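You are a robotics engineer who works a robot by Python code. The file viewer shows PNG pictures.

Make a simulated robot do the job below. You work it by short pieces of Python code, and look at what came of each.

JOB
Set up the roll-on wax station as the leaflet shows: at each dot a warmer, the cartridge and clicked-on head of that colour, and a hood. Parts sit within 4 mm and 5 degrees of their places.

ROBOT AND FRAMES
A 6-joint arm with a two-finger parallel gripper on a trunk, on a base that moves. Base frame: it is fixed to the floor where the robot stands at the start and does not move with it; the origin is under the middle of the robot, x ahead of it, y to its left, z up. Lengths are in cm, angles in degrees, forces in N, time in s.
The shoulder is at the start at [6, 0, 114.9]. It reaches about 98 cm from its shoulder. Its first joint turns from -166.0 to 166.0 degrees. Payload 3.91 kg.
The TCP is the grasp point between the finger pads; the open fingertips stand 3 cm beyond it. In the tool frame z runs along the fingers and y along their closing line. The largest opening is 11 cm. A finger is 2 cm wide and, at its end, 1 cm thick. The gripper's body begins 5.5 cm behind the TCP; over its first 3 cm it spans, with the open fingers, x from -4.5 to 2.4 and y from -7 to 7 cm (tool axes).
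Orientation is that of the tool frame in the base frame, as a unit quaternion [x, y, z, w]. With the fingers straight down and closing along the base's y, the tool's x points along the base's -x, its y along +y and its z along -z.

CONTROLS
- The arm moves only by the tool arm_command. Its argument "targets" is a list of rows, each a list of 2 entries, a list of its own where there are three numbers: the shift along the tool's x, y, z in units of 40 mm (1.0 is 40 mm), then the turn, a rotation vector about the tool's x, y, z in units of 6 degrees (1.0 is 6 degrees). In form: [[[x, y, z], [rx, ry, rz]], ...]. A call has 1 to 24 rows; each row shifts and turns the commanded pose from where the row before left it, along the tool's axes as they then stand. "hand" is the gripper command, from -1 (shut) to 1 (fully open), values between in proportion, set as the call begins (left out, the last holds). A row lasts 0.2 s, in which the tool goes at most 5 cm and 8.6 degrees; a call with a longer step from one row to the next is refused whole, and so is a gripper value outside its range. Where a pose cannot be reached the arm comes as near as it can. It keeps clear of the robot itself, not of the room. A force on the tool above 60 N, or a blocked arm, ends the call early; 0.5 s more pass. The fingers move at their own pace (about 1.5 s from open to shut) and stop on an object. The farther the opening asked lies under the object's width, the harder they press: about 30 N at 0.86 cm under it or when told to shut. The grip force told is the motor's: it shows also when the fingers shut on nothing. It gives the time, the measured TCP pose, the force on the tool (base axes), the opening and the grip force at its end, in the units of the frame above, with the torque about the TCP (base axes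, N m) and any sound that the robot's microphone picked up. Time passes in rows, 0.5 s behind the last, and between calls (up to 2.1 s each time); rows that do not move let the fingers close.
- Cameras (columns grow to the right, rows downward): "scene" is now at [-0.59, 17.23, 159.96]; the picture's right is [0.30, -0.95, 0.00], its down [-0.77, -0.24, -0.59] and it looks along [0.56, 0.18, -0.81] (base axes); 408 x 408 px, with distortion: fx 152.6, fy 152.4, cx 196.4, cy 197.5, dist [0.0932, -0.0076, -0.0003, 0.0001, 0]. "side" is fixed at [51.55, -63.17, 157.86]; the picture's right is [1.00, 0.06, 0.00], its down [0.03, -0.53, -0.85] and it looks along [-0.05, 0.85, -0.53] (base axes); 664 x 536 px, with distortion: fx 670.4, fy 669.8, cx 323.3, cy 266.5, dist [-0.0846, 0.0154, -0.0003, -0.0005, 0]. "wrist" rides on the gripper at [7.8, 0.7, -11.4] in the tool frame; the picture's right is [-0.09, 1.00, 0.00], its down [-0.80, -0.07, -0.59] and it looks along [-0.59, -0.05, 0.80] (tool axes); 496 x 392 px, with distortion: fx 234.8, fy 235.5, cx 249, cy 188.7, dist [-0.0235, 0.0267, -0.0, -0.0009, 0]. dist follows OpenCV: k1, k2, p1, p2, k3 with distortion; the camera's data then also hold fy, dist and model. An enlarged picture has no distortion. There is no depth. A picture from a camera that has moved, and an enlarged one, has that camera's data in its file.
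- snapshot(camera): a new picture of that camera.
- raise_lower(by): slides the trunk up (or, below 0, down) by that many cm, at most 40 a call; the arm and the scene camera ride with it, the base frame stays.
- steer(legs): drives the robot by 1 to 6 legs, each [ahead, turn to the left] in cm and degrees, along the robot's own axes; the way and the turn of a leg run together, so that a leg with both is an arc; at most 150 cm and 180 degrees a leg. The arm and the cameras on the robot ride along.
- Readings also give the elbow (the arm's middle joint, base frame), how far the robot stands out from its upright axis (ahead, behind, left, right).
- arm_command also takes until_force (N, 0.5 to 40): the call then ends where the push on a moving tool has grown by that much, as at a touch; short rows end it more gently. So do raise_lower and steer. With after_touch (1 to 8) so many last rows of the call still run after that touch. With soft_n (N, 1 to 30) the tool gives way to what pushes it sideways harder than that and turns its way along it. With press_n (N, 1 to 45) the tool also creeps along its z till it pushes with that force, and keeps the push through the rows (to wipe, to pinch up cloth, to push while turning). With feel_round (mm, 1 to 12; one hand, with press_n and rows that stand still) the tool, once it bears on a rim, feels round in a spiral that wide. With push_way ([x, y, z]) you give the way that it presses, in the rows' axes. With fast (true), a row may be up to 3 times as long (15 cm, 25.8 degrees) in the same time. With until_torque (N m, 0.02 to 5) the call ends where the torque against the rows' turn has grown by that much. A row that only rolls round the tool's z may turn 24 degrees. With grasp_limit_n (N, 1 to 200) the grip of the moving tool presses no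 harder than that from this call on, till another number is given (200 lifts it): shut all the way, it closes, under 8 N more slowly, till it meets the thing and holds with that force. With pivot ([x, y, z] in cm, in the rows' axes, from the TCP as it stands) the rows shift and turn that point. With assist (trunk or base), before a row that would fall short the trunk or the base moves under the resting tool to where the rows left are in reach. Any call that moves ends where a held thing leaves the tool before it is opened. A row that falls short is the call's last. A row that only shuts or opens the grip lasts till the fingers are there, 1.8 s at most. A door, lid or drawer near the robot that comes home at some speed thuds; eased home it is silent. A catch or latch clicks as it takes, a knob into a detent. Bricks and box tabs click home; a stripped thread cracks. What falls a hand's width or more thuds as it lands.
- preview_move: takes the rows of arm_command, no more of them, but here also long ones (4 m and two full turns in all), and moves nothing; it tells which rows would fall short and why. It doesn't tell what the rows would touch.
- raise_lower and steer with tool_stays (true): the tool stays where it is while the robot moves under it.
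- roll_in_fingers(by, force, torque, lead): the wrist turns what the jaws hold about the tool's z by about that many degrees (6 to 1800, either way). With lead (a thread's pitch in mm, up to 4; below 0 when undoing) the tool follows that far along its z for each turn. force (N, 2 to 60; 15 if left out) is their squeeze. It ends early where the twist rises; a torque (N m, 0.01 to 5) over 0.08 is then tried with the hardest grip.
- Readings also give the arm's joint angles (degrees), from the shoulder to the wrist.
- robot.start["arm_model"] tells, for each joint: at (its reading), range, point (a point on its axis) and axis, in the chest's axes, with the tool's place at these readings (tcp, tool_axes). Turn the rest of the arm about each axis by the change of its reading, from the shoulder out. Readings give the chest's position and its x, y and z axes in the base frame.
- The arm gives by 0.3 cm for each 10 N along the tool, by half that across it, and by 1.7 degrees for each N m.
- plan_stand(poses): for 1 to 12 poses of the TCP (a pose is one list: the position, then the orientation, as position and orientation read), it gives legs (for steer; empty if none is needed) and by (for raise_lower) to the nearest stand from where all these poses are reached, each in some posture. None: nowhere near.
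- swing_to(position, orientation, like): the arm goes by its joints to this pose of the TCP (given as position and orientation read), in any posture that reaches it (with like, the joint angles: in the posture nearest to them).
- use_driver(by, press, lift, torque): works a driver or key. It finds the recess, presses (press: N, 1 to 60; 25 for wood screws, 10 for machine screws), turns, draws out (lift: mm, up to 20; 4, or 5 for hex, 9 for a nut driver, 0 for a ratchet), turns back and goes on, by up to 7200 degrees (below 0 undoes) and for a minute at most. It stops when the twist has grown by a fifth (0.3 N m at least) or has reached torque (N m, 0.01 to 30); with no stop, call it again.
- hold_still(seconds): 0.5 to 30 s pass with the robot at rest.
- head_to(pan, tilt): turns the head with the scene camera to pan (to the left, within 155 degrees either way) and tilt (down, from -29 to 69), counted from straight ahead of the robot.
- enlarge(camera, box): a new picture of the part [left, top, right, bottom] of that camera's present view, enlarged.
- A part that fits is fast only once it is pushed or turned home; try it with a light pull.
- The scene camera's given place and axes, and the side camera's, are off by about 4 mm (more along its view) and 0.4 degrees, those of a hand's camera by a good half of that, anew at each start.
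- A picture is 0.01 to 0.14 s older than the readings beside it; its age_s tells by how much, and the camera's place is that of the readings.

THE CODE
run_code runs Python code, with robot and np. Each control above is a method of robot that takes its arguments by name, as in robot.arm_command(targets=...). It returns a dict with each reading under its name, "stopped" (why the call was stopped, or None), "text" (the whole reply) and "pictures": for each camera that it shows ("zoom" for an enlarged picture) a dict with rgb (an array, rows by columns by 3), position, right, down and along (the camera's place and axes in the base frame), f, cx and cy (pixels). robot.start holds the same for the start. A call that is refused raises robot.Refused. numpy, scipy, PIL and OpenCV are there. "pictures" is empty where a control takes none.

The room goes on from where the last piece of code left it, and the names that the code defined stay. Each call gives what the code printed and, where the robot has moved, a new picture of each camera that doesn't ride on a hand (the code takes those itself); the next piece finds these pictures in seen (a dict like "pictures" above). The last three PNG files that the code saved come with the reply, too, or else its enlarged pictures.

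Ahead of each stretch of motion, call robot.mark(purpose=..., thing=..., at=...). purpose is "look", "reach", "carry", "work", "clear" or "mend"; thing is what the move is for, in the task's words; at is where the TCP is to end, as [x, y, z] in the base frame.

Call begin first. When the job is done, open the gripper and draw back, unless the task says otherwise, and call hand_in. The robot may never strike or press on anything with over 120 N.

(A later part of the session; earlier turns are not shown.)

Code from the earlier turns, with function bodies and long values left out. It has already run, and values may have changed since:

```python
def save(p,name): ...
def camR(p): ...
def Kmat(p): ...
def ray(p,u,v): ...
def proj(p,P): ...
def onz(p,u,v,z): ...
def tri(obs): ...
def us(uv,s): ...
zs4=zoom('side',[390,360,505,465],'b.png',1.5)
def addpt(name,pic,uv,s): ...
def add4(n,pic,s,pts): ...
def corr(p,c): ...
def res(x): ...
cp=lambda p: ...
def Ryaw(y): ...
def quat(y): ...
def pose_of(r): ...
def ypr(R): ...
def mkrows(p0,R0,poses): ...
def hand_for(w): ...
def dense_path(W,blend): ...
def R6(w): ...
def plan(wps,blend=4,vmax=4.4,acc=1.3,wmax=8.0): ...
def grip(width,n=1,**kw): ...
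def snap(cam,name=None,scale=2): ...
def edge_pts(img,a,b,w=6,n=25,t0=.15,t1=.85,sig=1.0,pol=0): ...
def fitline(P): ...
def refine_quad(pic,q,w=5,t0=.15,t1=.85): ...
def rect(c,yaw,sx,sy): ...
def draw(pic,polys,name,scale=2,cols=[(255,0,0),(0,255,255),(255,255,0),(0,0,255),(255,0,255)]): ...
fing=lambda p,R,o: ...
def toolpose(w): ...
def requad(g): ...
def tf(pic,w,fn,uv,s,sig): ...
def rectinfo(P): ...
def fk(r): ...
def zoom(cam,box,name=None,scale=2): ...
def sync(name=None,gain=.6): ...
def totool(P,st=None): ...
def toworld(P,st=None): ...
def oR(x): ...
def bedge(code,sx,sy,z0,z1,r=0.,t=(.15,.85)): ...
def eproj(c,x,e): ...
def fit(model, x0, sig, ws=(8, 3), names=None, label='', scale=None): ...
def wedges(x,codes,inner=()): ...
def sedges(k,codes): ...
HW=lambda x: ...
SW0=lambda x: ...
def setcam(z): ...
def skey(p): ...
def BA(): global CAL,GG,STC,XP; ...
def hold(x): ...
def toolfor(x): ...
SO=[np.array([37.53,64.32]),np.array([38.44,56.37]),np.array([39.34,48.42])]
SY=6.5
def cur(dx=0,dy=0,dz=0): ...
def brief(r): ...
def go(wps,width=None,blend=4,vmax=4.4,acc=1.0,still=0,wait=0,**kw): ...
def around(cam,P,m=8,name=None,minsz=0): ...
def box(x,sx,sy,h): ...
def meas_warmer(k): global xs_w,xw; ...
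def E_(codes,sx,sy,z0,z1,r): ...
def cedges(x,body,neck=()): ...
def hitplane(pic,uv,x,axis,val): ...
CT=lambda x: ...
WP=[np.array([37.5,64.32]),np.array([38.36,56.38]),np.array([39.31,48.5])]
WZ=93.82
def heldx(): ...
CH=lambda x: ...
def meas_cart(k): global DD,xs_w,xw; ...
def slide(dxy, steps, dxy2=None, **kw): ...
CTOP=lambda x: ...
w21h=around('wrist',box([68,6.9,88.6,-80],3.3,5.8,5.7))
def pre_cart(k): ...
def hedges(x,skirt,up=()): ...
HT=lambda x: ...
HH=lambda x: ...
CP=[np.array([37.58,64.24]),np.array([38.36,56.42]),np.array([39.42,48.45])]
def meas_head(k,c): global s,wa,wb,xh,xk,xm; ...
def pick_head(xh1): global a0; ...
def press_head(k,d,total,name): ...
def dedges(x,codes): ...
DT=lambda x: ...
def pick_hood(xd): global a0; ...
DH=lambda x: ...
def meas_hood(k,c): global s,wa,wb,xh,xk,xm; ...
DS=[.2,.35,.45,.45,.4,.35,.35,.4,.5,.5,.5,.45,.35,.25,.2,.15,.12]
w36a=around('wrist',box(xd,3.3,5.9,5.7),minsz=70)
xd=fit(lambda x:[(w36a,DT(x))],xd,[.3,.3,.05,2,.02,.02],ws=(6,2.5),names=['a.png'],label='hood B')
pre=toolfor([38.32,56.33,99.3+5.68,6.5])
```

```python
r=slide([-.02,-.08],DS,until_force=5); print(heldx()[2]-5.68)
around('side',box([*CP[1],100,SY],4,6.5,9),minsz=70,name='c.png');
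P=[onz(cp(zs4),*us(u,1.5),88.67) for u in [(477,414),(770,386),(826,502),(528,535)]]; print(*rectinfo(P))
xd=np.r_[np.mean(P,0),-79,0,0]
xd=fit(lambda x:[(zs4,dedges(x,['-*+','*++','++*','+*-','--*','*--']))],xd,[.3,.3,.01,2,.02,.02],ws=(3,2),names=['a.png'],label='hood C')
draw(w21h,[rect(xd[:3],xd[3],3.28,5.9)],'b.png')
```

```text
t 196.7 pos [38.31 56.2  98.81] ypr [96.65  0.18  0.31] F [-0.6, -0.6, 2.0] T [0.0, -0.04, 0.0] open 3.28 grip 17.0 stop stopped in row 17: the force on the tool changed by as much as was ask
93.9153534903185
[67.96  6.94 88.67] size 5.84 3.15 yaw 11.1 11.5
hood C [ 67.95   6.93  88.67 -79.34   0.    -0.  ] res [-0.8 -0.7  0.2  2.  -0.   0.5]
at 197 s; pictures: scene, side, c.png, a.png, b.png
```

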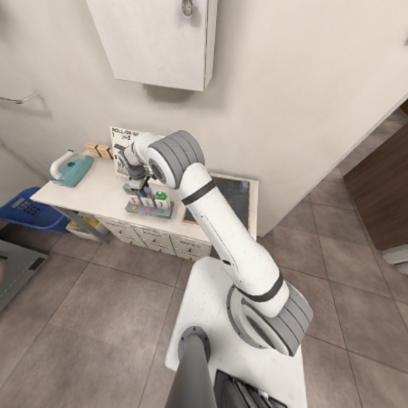

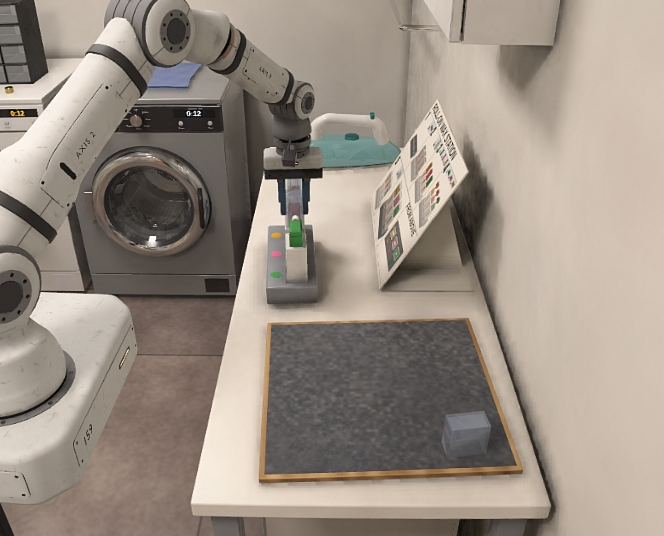

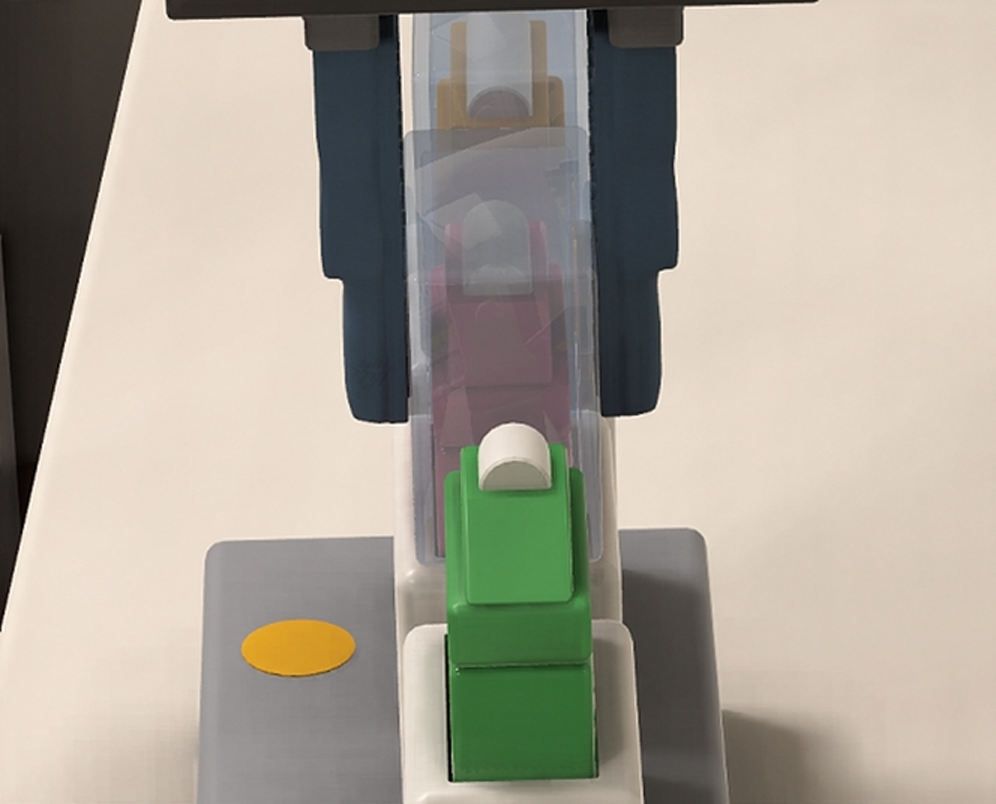

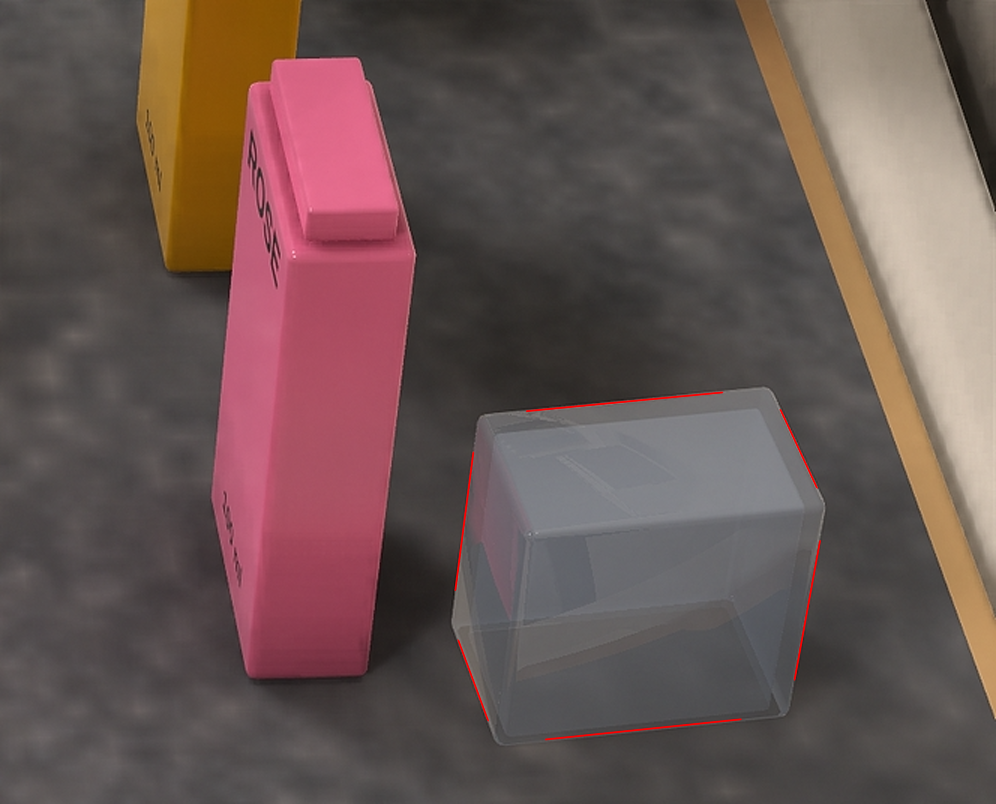

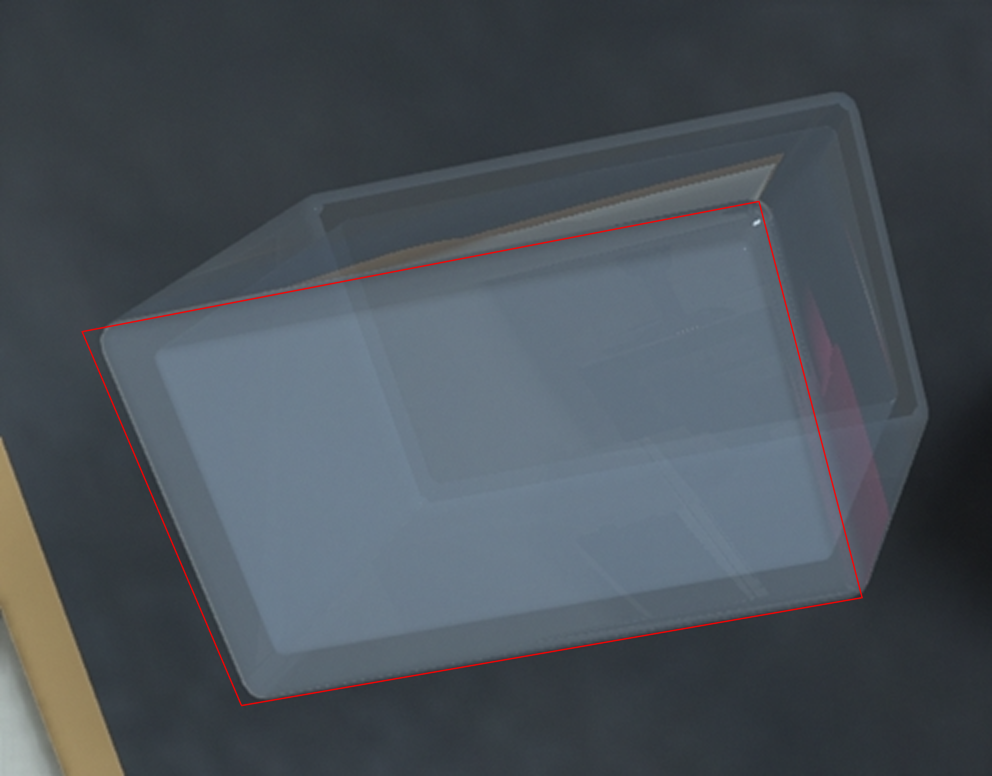

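```python
robot.mark(purpose='clear',thing='hood',at=[*CP[1],104])
r=go([cur(dz=5.2)],width=5.0,wait=2,vmax=3)
sync()
xd=np.array([67.88,6.93,88.7,-79.2,0,0])
robot.mark(purpose='reach',thing='hood',at=[*xd[:2],87.9])
r=go([[48,39.5,104,67],[*xd[:2],99,10.8],[*xd[:2],92.9,10.8]],blend=[6,5])
w37=sync(); w37a=around('wrist',box(xd,3.3,5.9,5.7),minsz=70)
xd=fit(lambda x:[(w37a,DT(x))],xd,[.3,.3,.05,2,.02,.02],ws=(6,2.5),names=['a.png'],label='hood C')
```

```text
t 198.9 pos [ 38.23  56.13 103.97] ypr [96.81  0.18  0.31] F [0.1, -0.5, -0.9] T [-0.01, 0.02, 0.0] open 4.95 grip 0.2 stop None
meas-cmd [-0.08  0.01  0.03] [0.09 0.04 0.07] each [-0.   -0.02 -0.07] [0.02 0.06 0.01] [-0.02 -0.03  0.06]
est [ 38.26  56.15 104.03] [96.78  0.13  0.28]
t 203.0 pos [67.83  6.96 92.98] ypr [10.78 -0.22  0.14] F [0.2, -0.8, 0.2] T [-0.02, 0.05, 0.0] open 4.95 grip 0.0 stop None
meas-cmd [ 0.02 -0.01  0.06] [ 0.05 -0.2   0.06] each [-0.07  0.04  0.02] [ 0.1   0.01 -0.07] [-0.04 -0.05  0.04]
est [67.89  6.92 92.93] [10.84 -0.16  0.05]
hood C [ 67.83   6.84  88.67 -79.37   0.     0.  ] res [ 0.1  0.  -0.6  0.3  0.2  0.7]
at 203 s; pictures: scene, side, a.png
```

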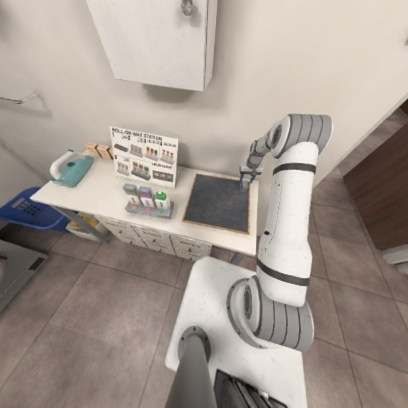

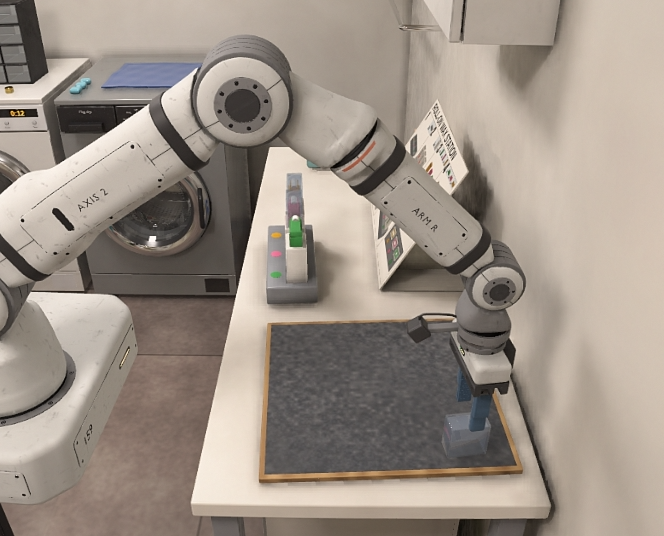

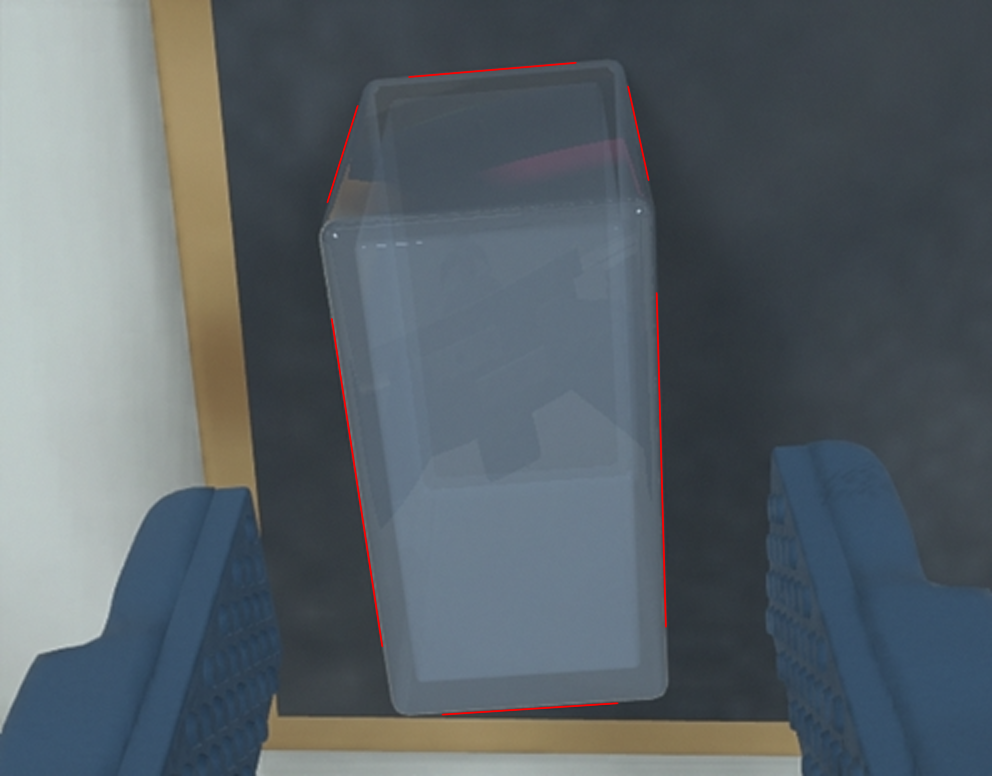

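```python
pick_hood(xd)
pre=toolfor([39.33,48.52,99.3+5.68,6.5]); print(pre)
robot.mark(purpose='carry',thing='hood',at=[*CP[2],98.7])
r=go([[67.3,7.5,97,12],[48,35,106.8,72],pre+[0,0,2.6,0,0,0],pre],blend=[6,5,2.3],acc=.7,vmax=4.4)
meas_hood(2,[.02,0])
```

```text
t 204.5 pos [67.8   6.82 87.89] ypr [10.78 -0.22  0.14] F [-0.5, -0.5, 0.6] T [0.0, -0.01, 0.0] open 4.95 grip 0.1 stop None
meas-cmd [-0.03 -0.14  0.01] [-0.03 -0.02  0.04] each [-0.02  0.1  -0.02] [ 0.08 -0.02 -0.  ] [-0.06 -0.08  0.02]
est [67.83  6.76 87.91] [10.81 -0.18  0.09]
t 205.9 pos [67.85  6.82 87.94] ypr [10.78 -0.11  0.01] F [0.8, -1.1, 0.7] T [0.0, 0.02, 0.01] open 3.25 grip 16.8 stop None
    {'mean force': [-0.25, 0.17, 0.11]}
held [ 67.91   6.76  88.66 -79.28   0.    -0.  ] res [-0. -0. -0.]
[-0.09 -0.01 -0.75]
[ 39.33  48.43 104.23  96.6    0.07   0.18]
t 210.2 pos [ 39.45  48.58 104.18] ypr [96.16  0.17  0.15] F [-0.1, 1.1, -1.4] T [-0.02, 0.0, 0.0] open 3.25 grip 17.0 stop None
meas-cmd [ 0.11  0.13 -0.02] [-0.39  0.1  -0.06] each [ 0.02  0.02 -0.03] [-0.01  0.03 -0.02] [-0.01 -0.05  0.05]
est [ 39.38  48.5  104.22] [96.33  0.14  0.14]
warmer [39.26 48.4  93.76  6.5   0.    0.  ] res [ 0.2 -0.2  0. ]
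hood [ 39.39  48.58 104.97   6.23   0.07  -0.04] to go [-0.1  -0.18 -2.56] down 5.530320013206406
at 210 s; pictures: scene, side, b.png, a.png, c.png
```

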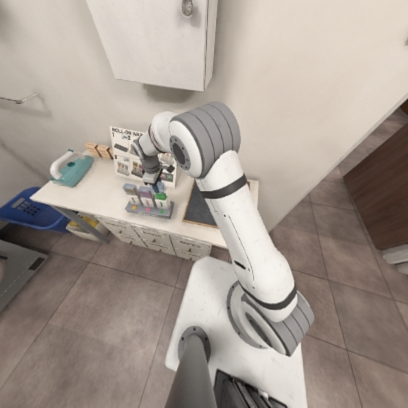

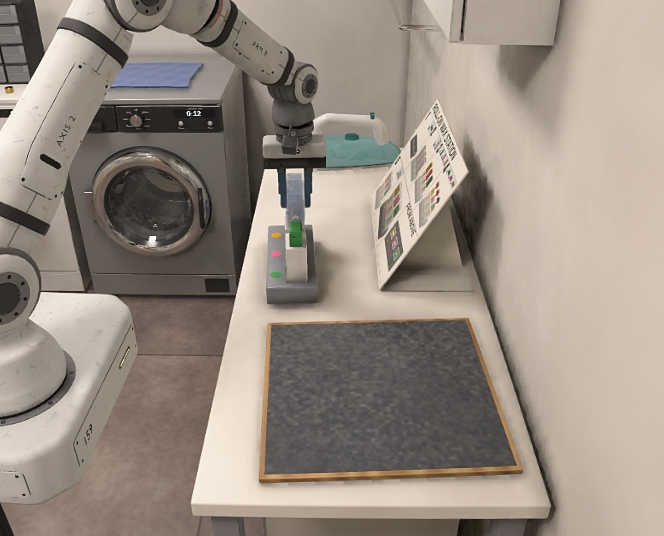

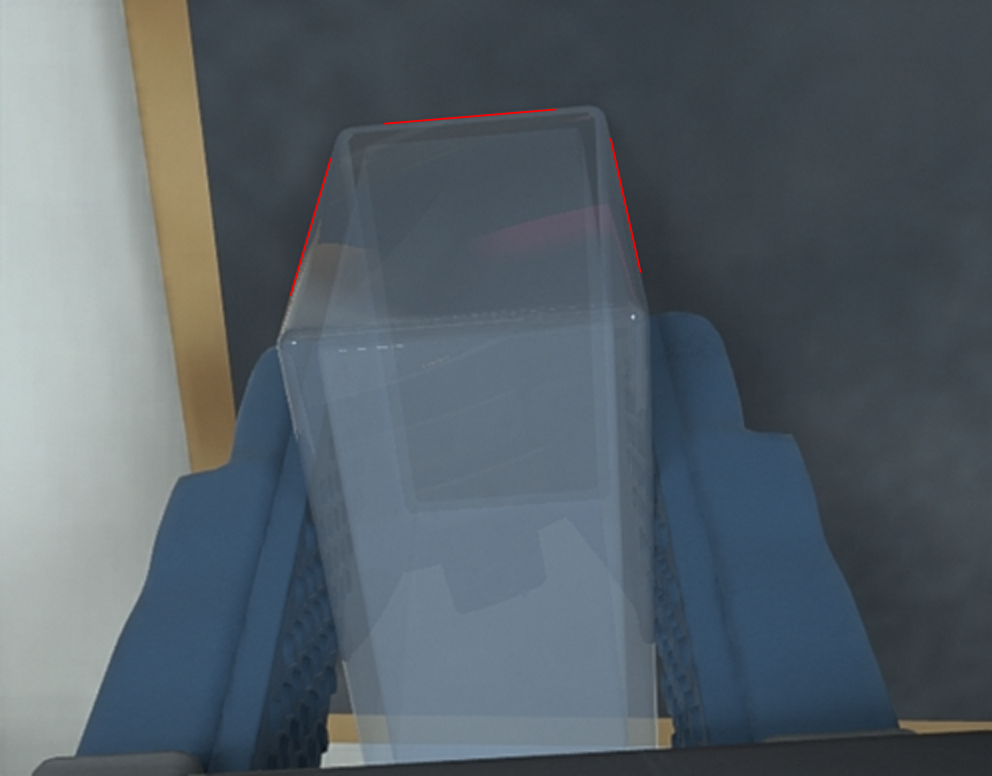

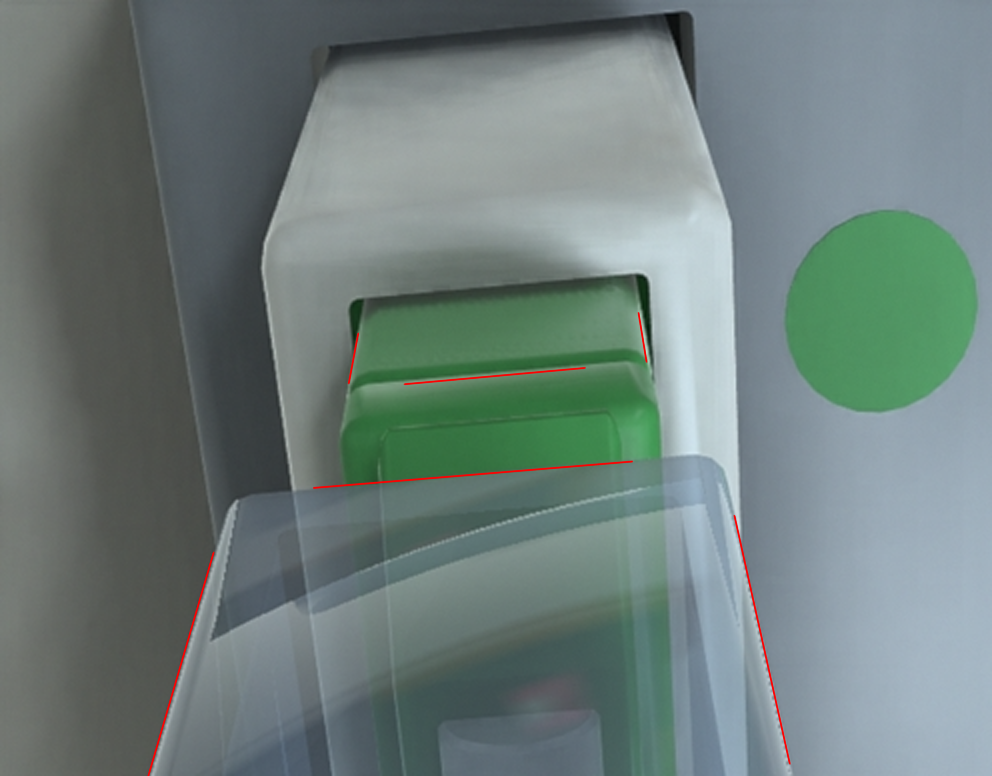

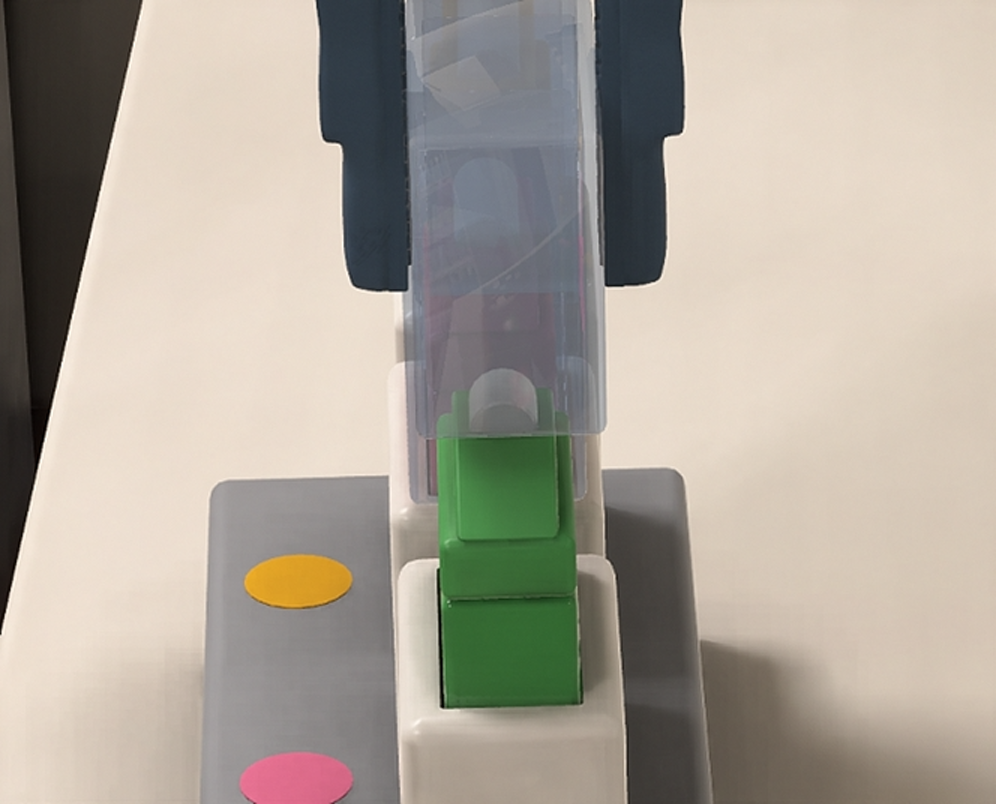

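```python
r=slide([-.09,-.15],DS,until_force=5); print(heldx()[2]-5.68)
around('side',box([*CP[2],100,SY],4,6.5,9),minsz=70,name='c.png');
```

```text
t 213.9 pos [39.37 48.5  98.76] ypr [96.16  0.17  0.15] F [-1.1, 0.4, 1.1] T [-0.03, -0.03, 0.0] open 3.25 grip 17.3 stop stopped in row 16: the force on the tool changed by as much as was ask
93.8303919465342
at 214 s; pictures: scene, side, c.png
```

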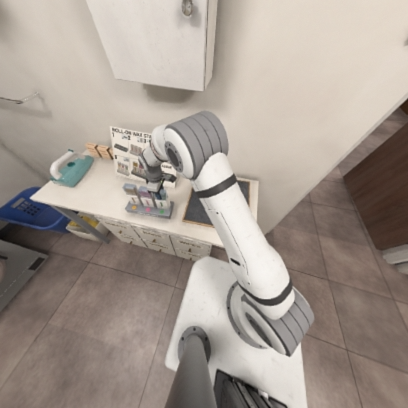

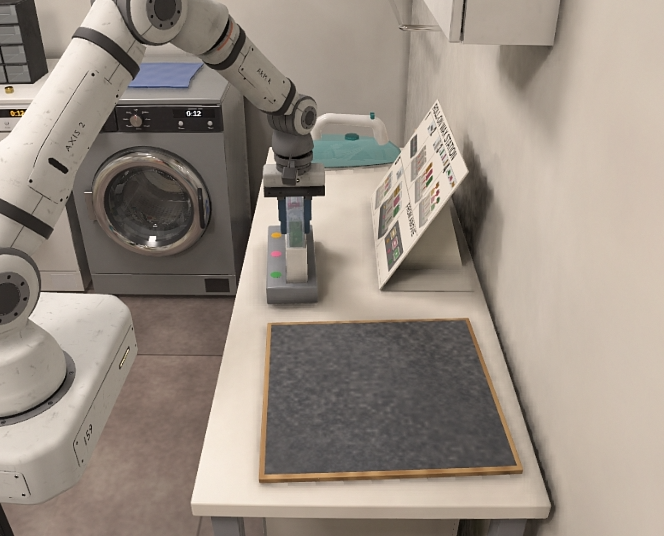

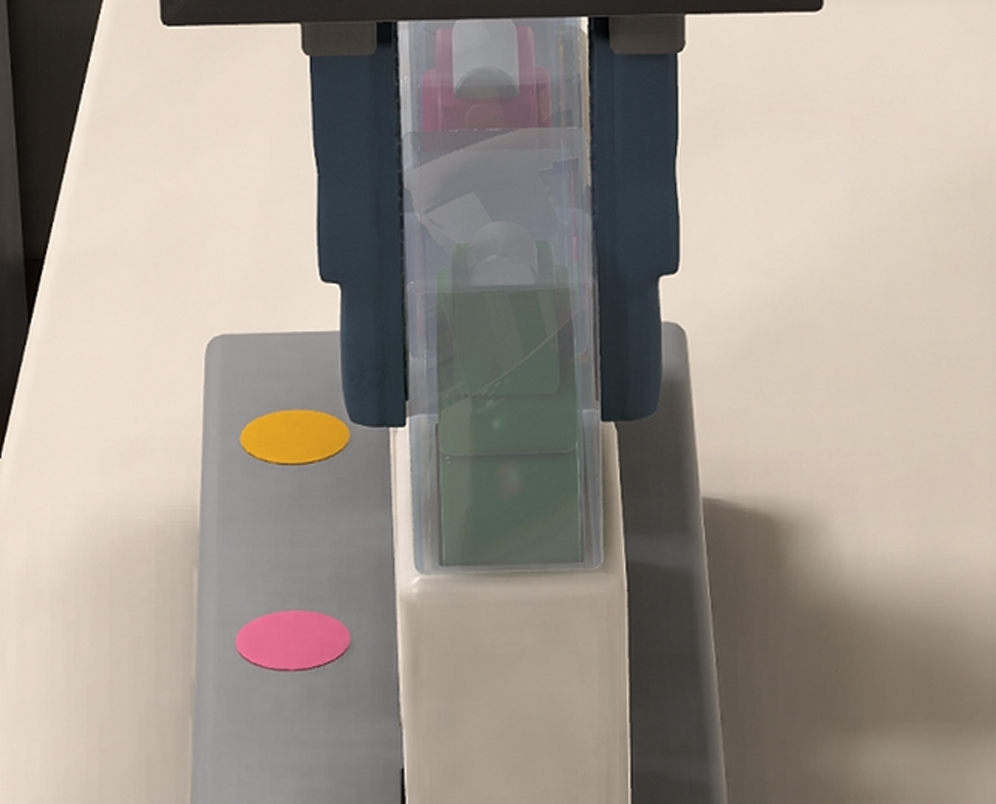

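```python
robot.mark(purpose='clear',thing='hood',at=[49,30,110])
r=go([cur(dz=10),[49,30,110,96.3]],width=11,wait=2,blend=4)
sync()
B=box([*WP[1],100,SY],6,24,17)
fs=around('side',B); fc=around('scene',B); fw=around('wrist',B)
tops=[rect([*SO[k],WZ+5.68,],SY,3.28,5.9) for k in range(3)]
draw(fs,tops,'a.png',1.5,cols=[(255,0,0)]); draw(fc,tops,'b.png',2,cols=[(255,0,0)]); draw(fw,[],'c.png')
```

```text
t 218.1 pos [ 49.04  30.31 110.03] ypr [96.81  0.16 -0.01] F [0.0, 0.0, -0.2] T [0.03, -0.02, -0.02] open 11.0 grip 0.0 stop None
meas-cmd [0.07 0.26 0.02] [0.5  0.18 0.07] each [-0.03  0.05  0.01] [-0.01  0.03 -0.11] [ 0.04 -0.08  0.1 ]
est [ 49.04  30.16 110.01] [96.7   0.14  0.06]
at 218 s; pictures: scene, side, a.png, b.png, c.png
```

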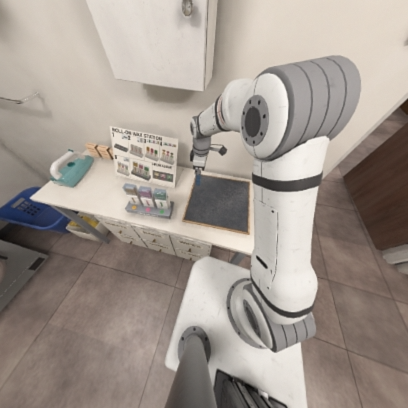

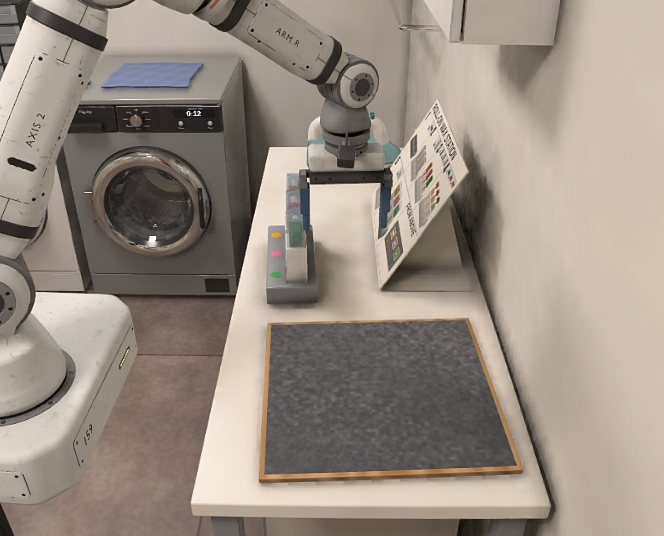

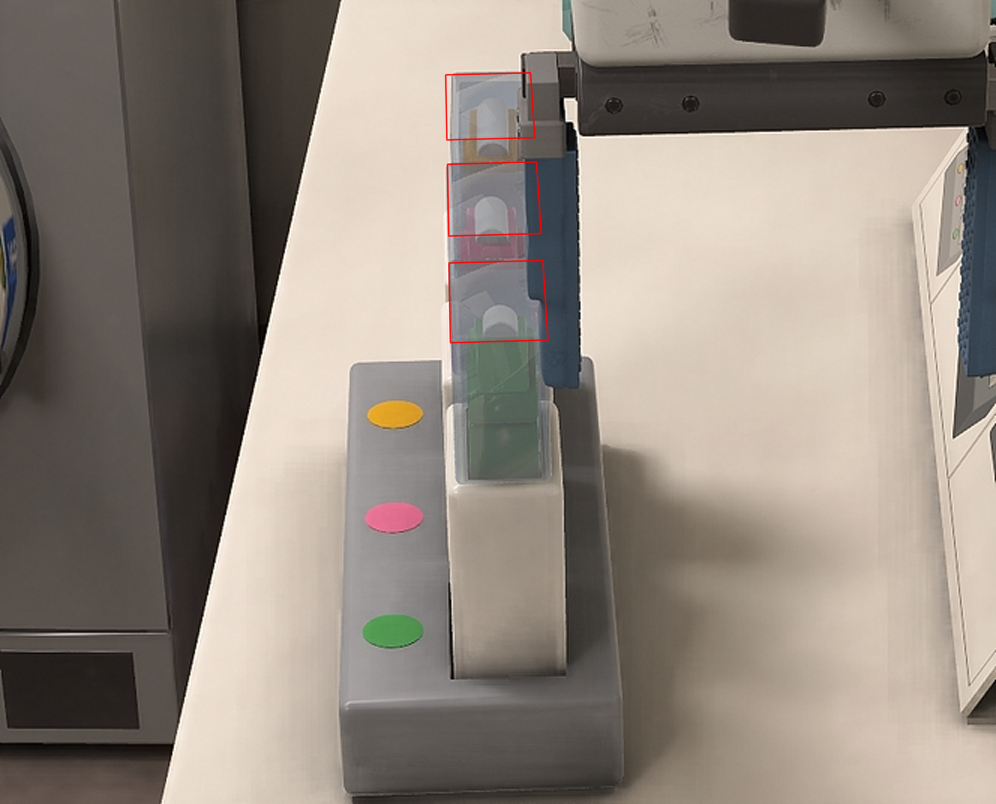

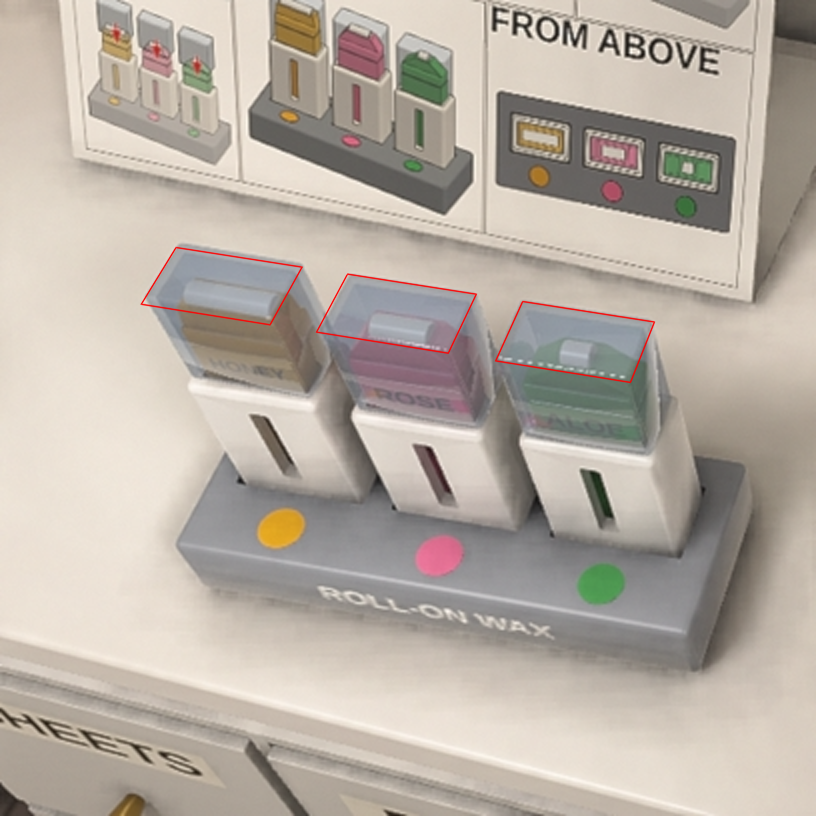

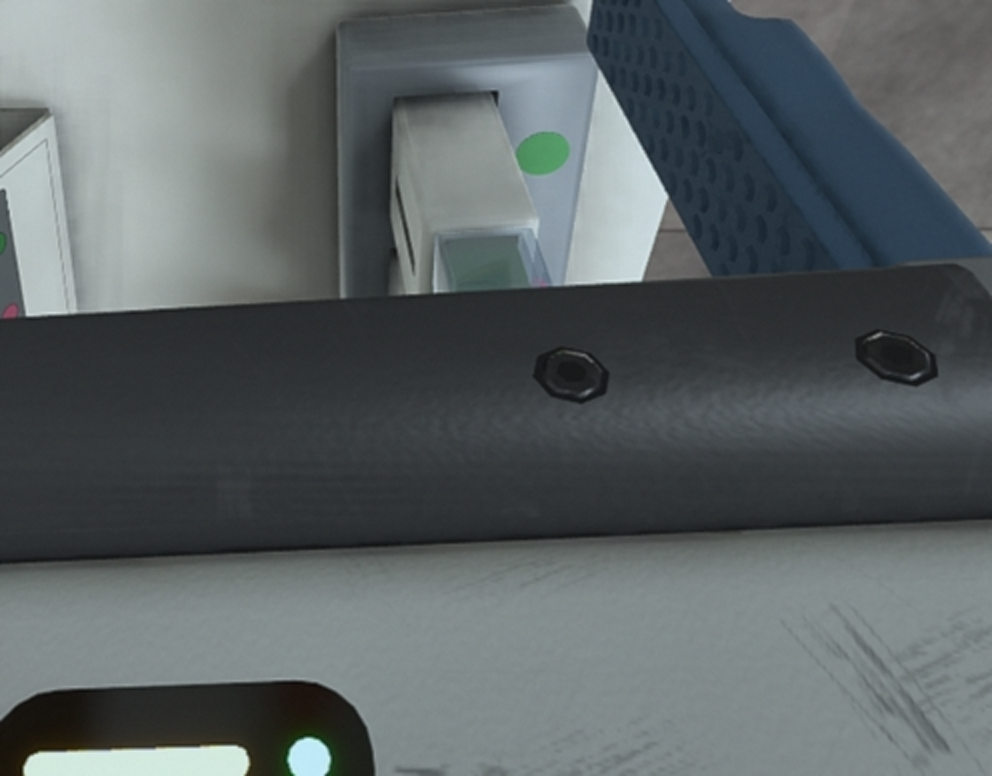

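Request:
hand_in()

```text
Handed in.
```

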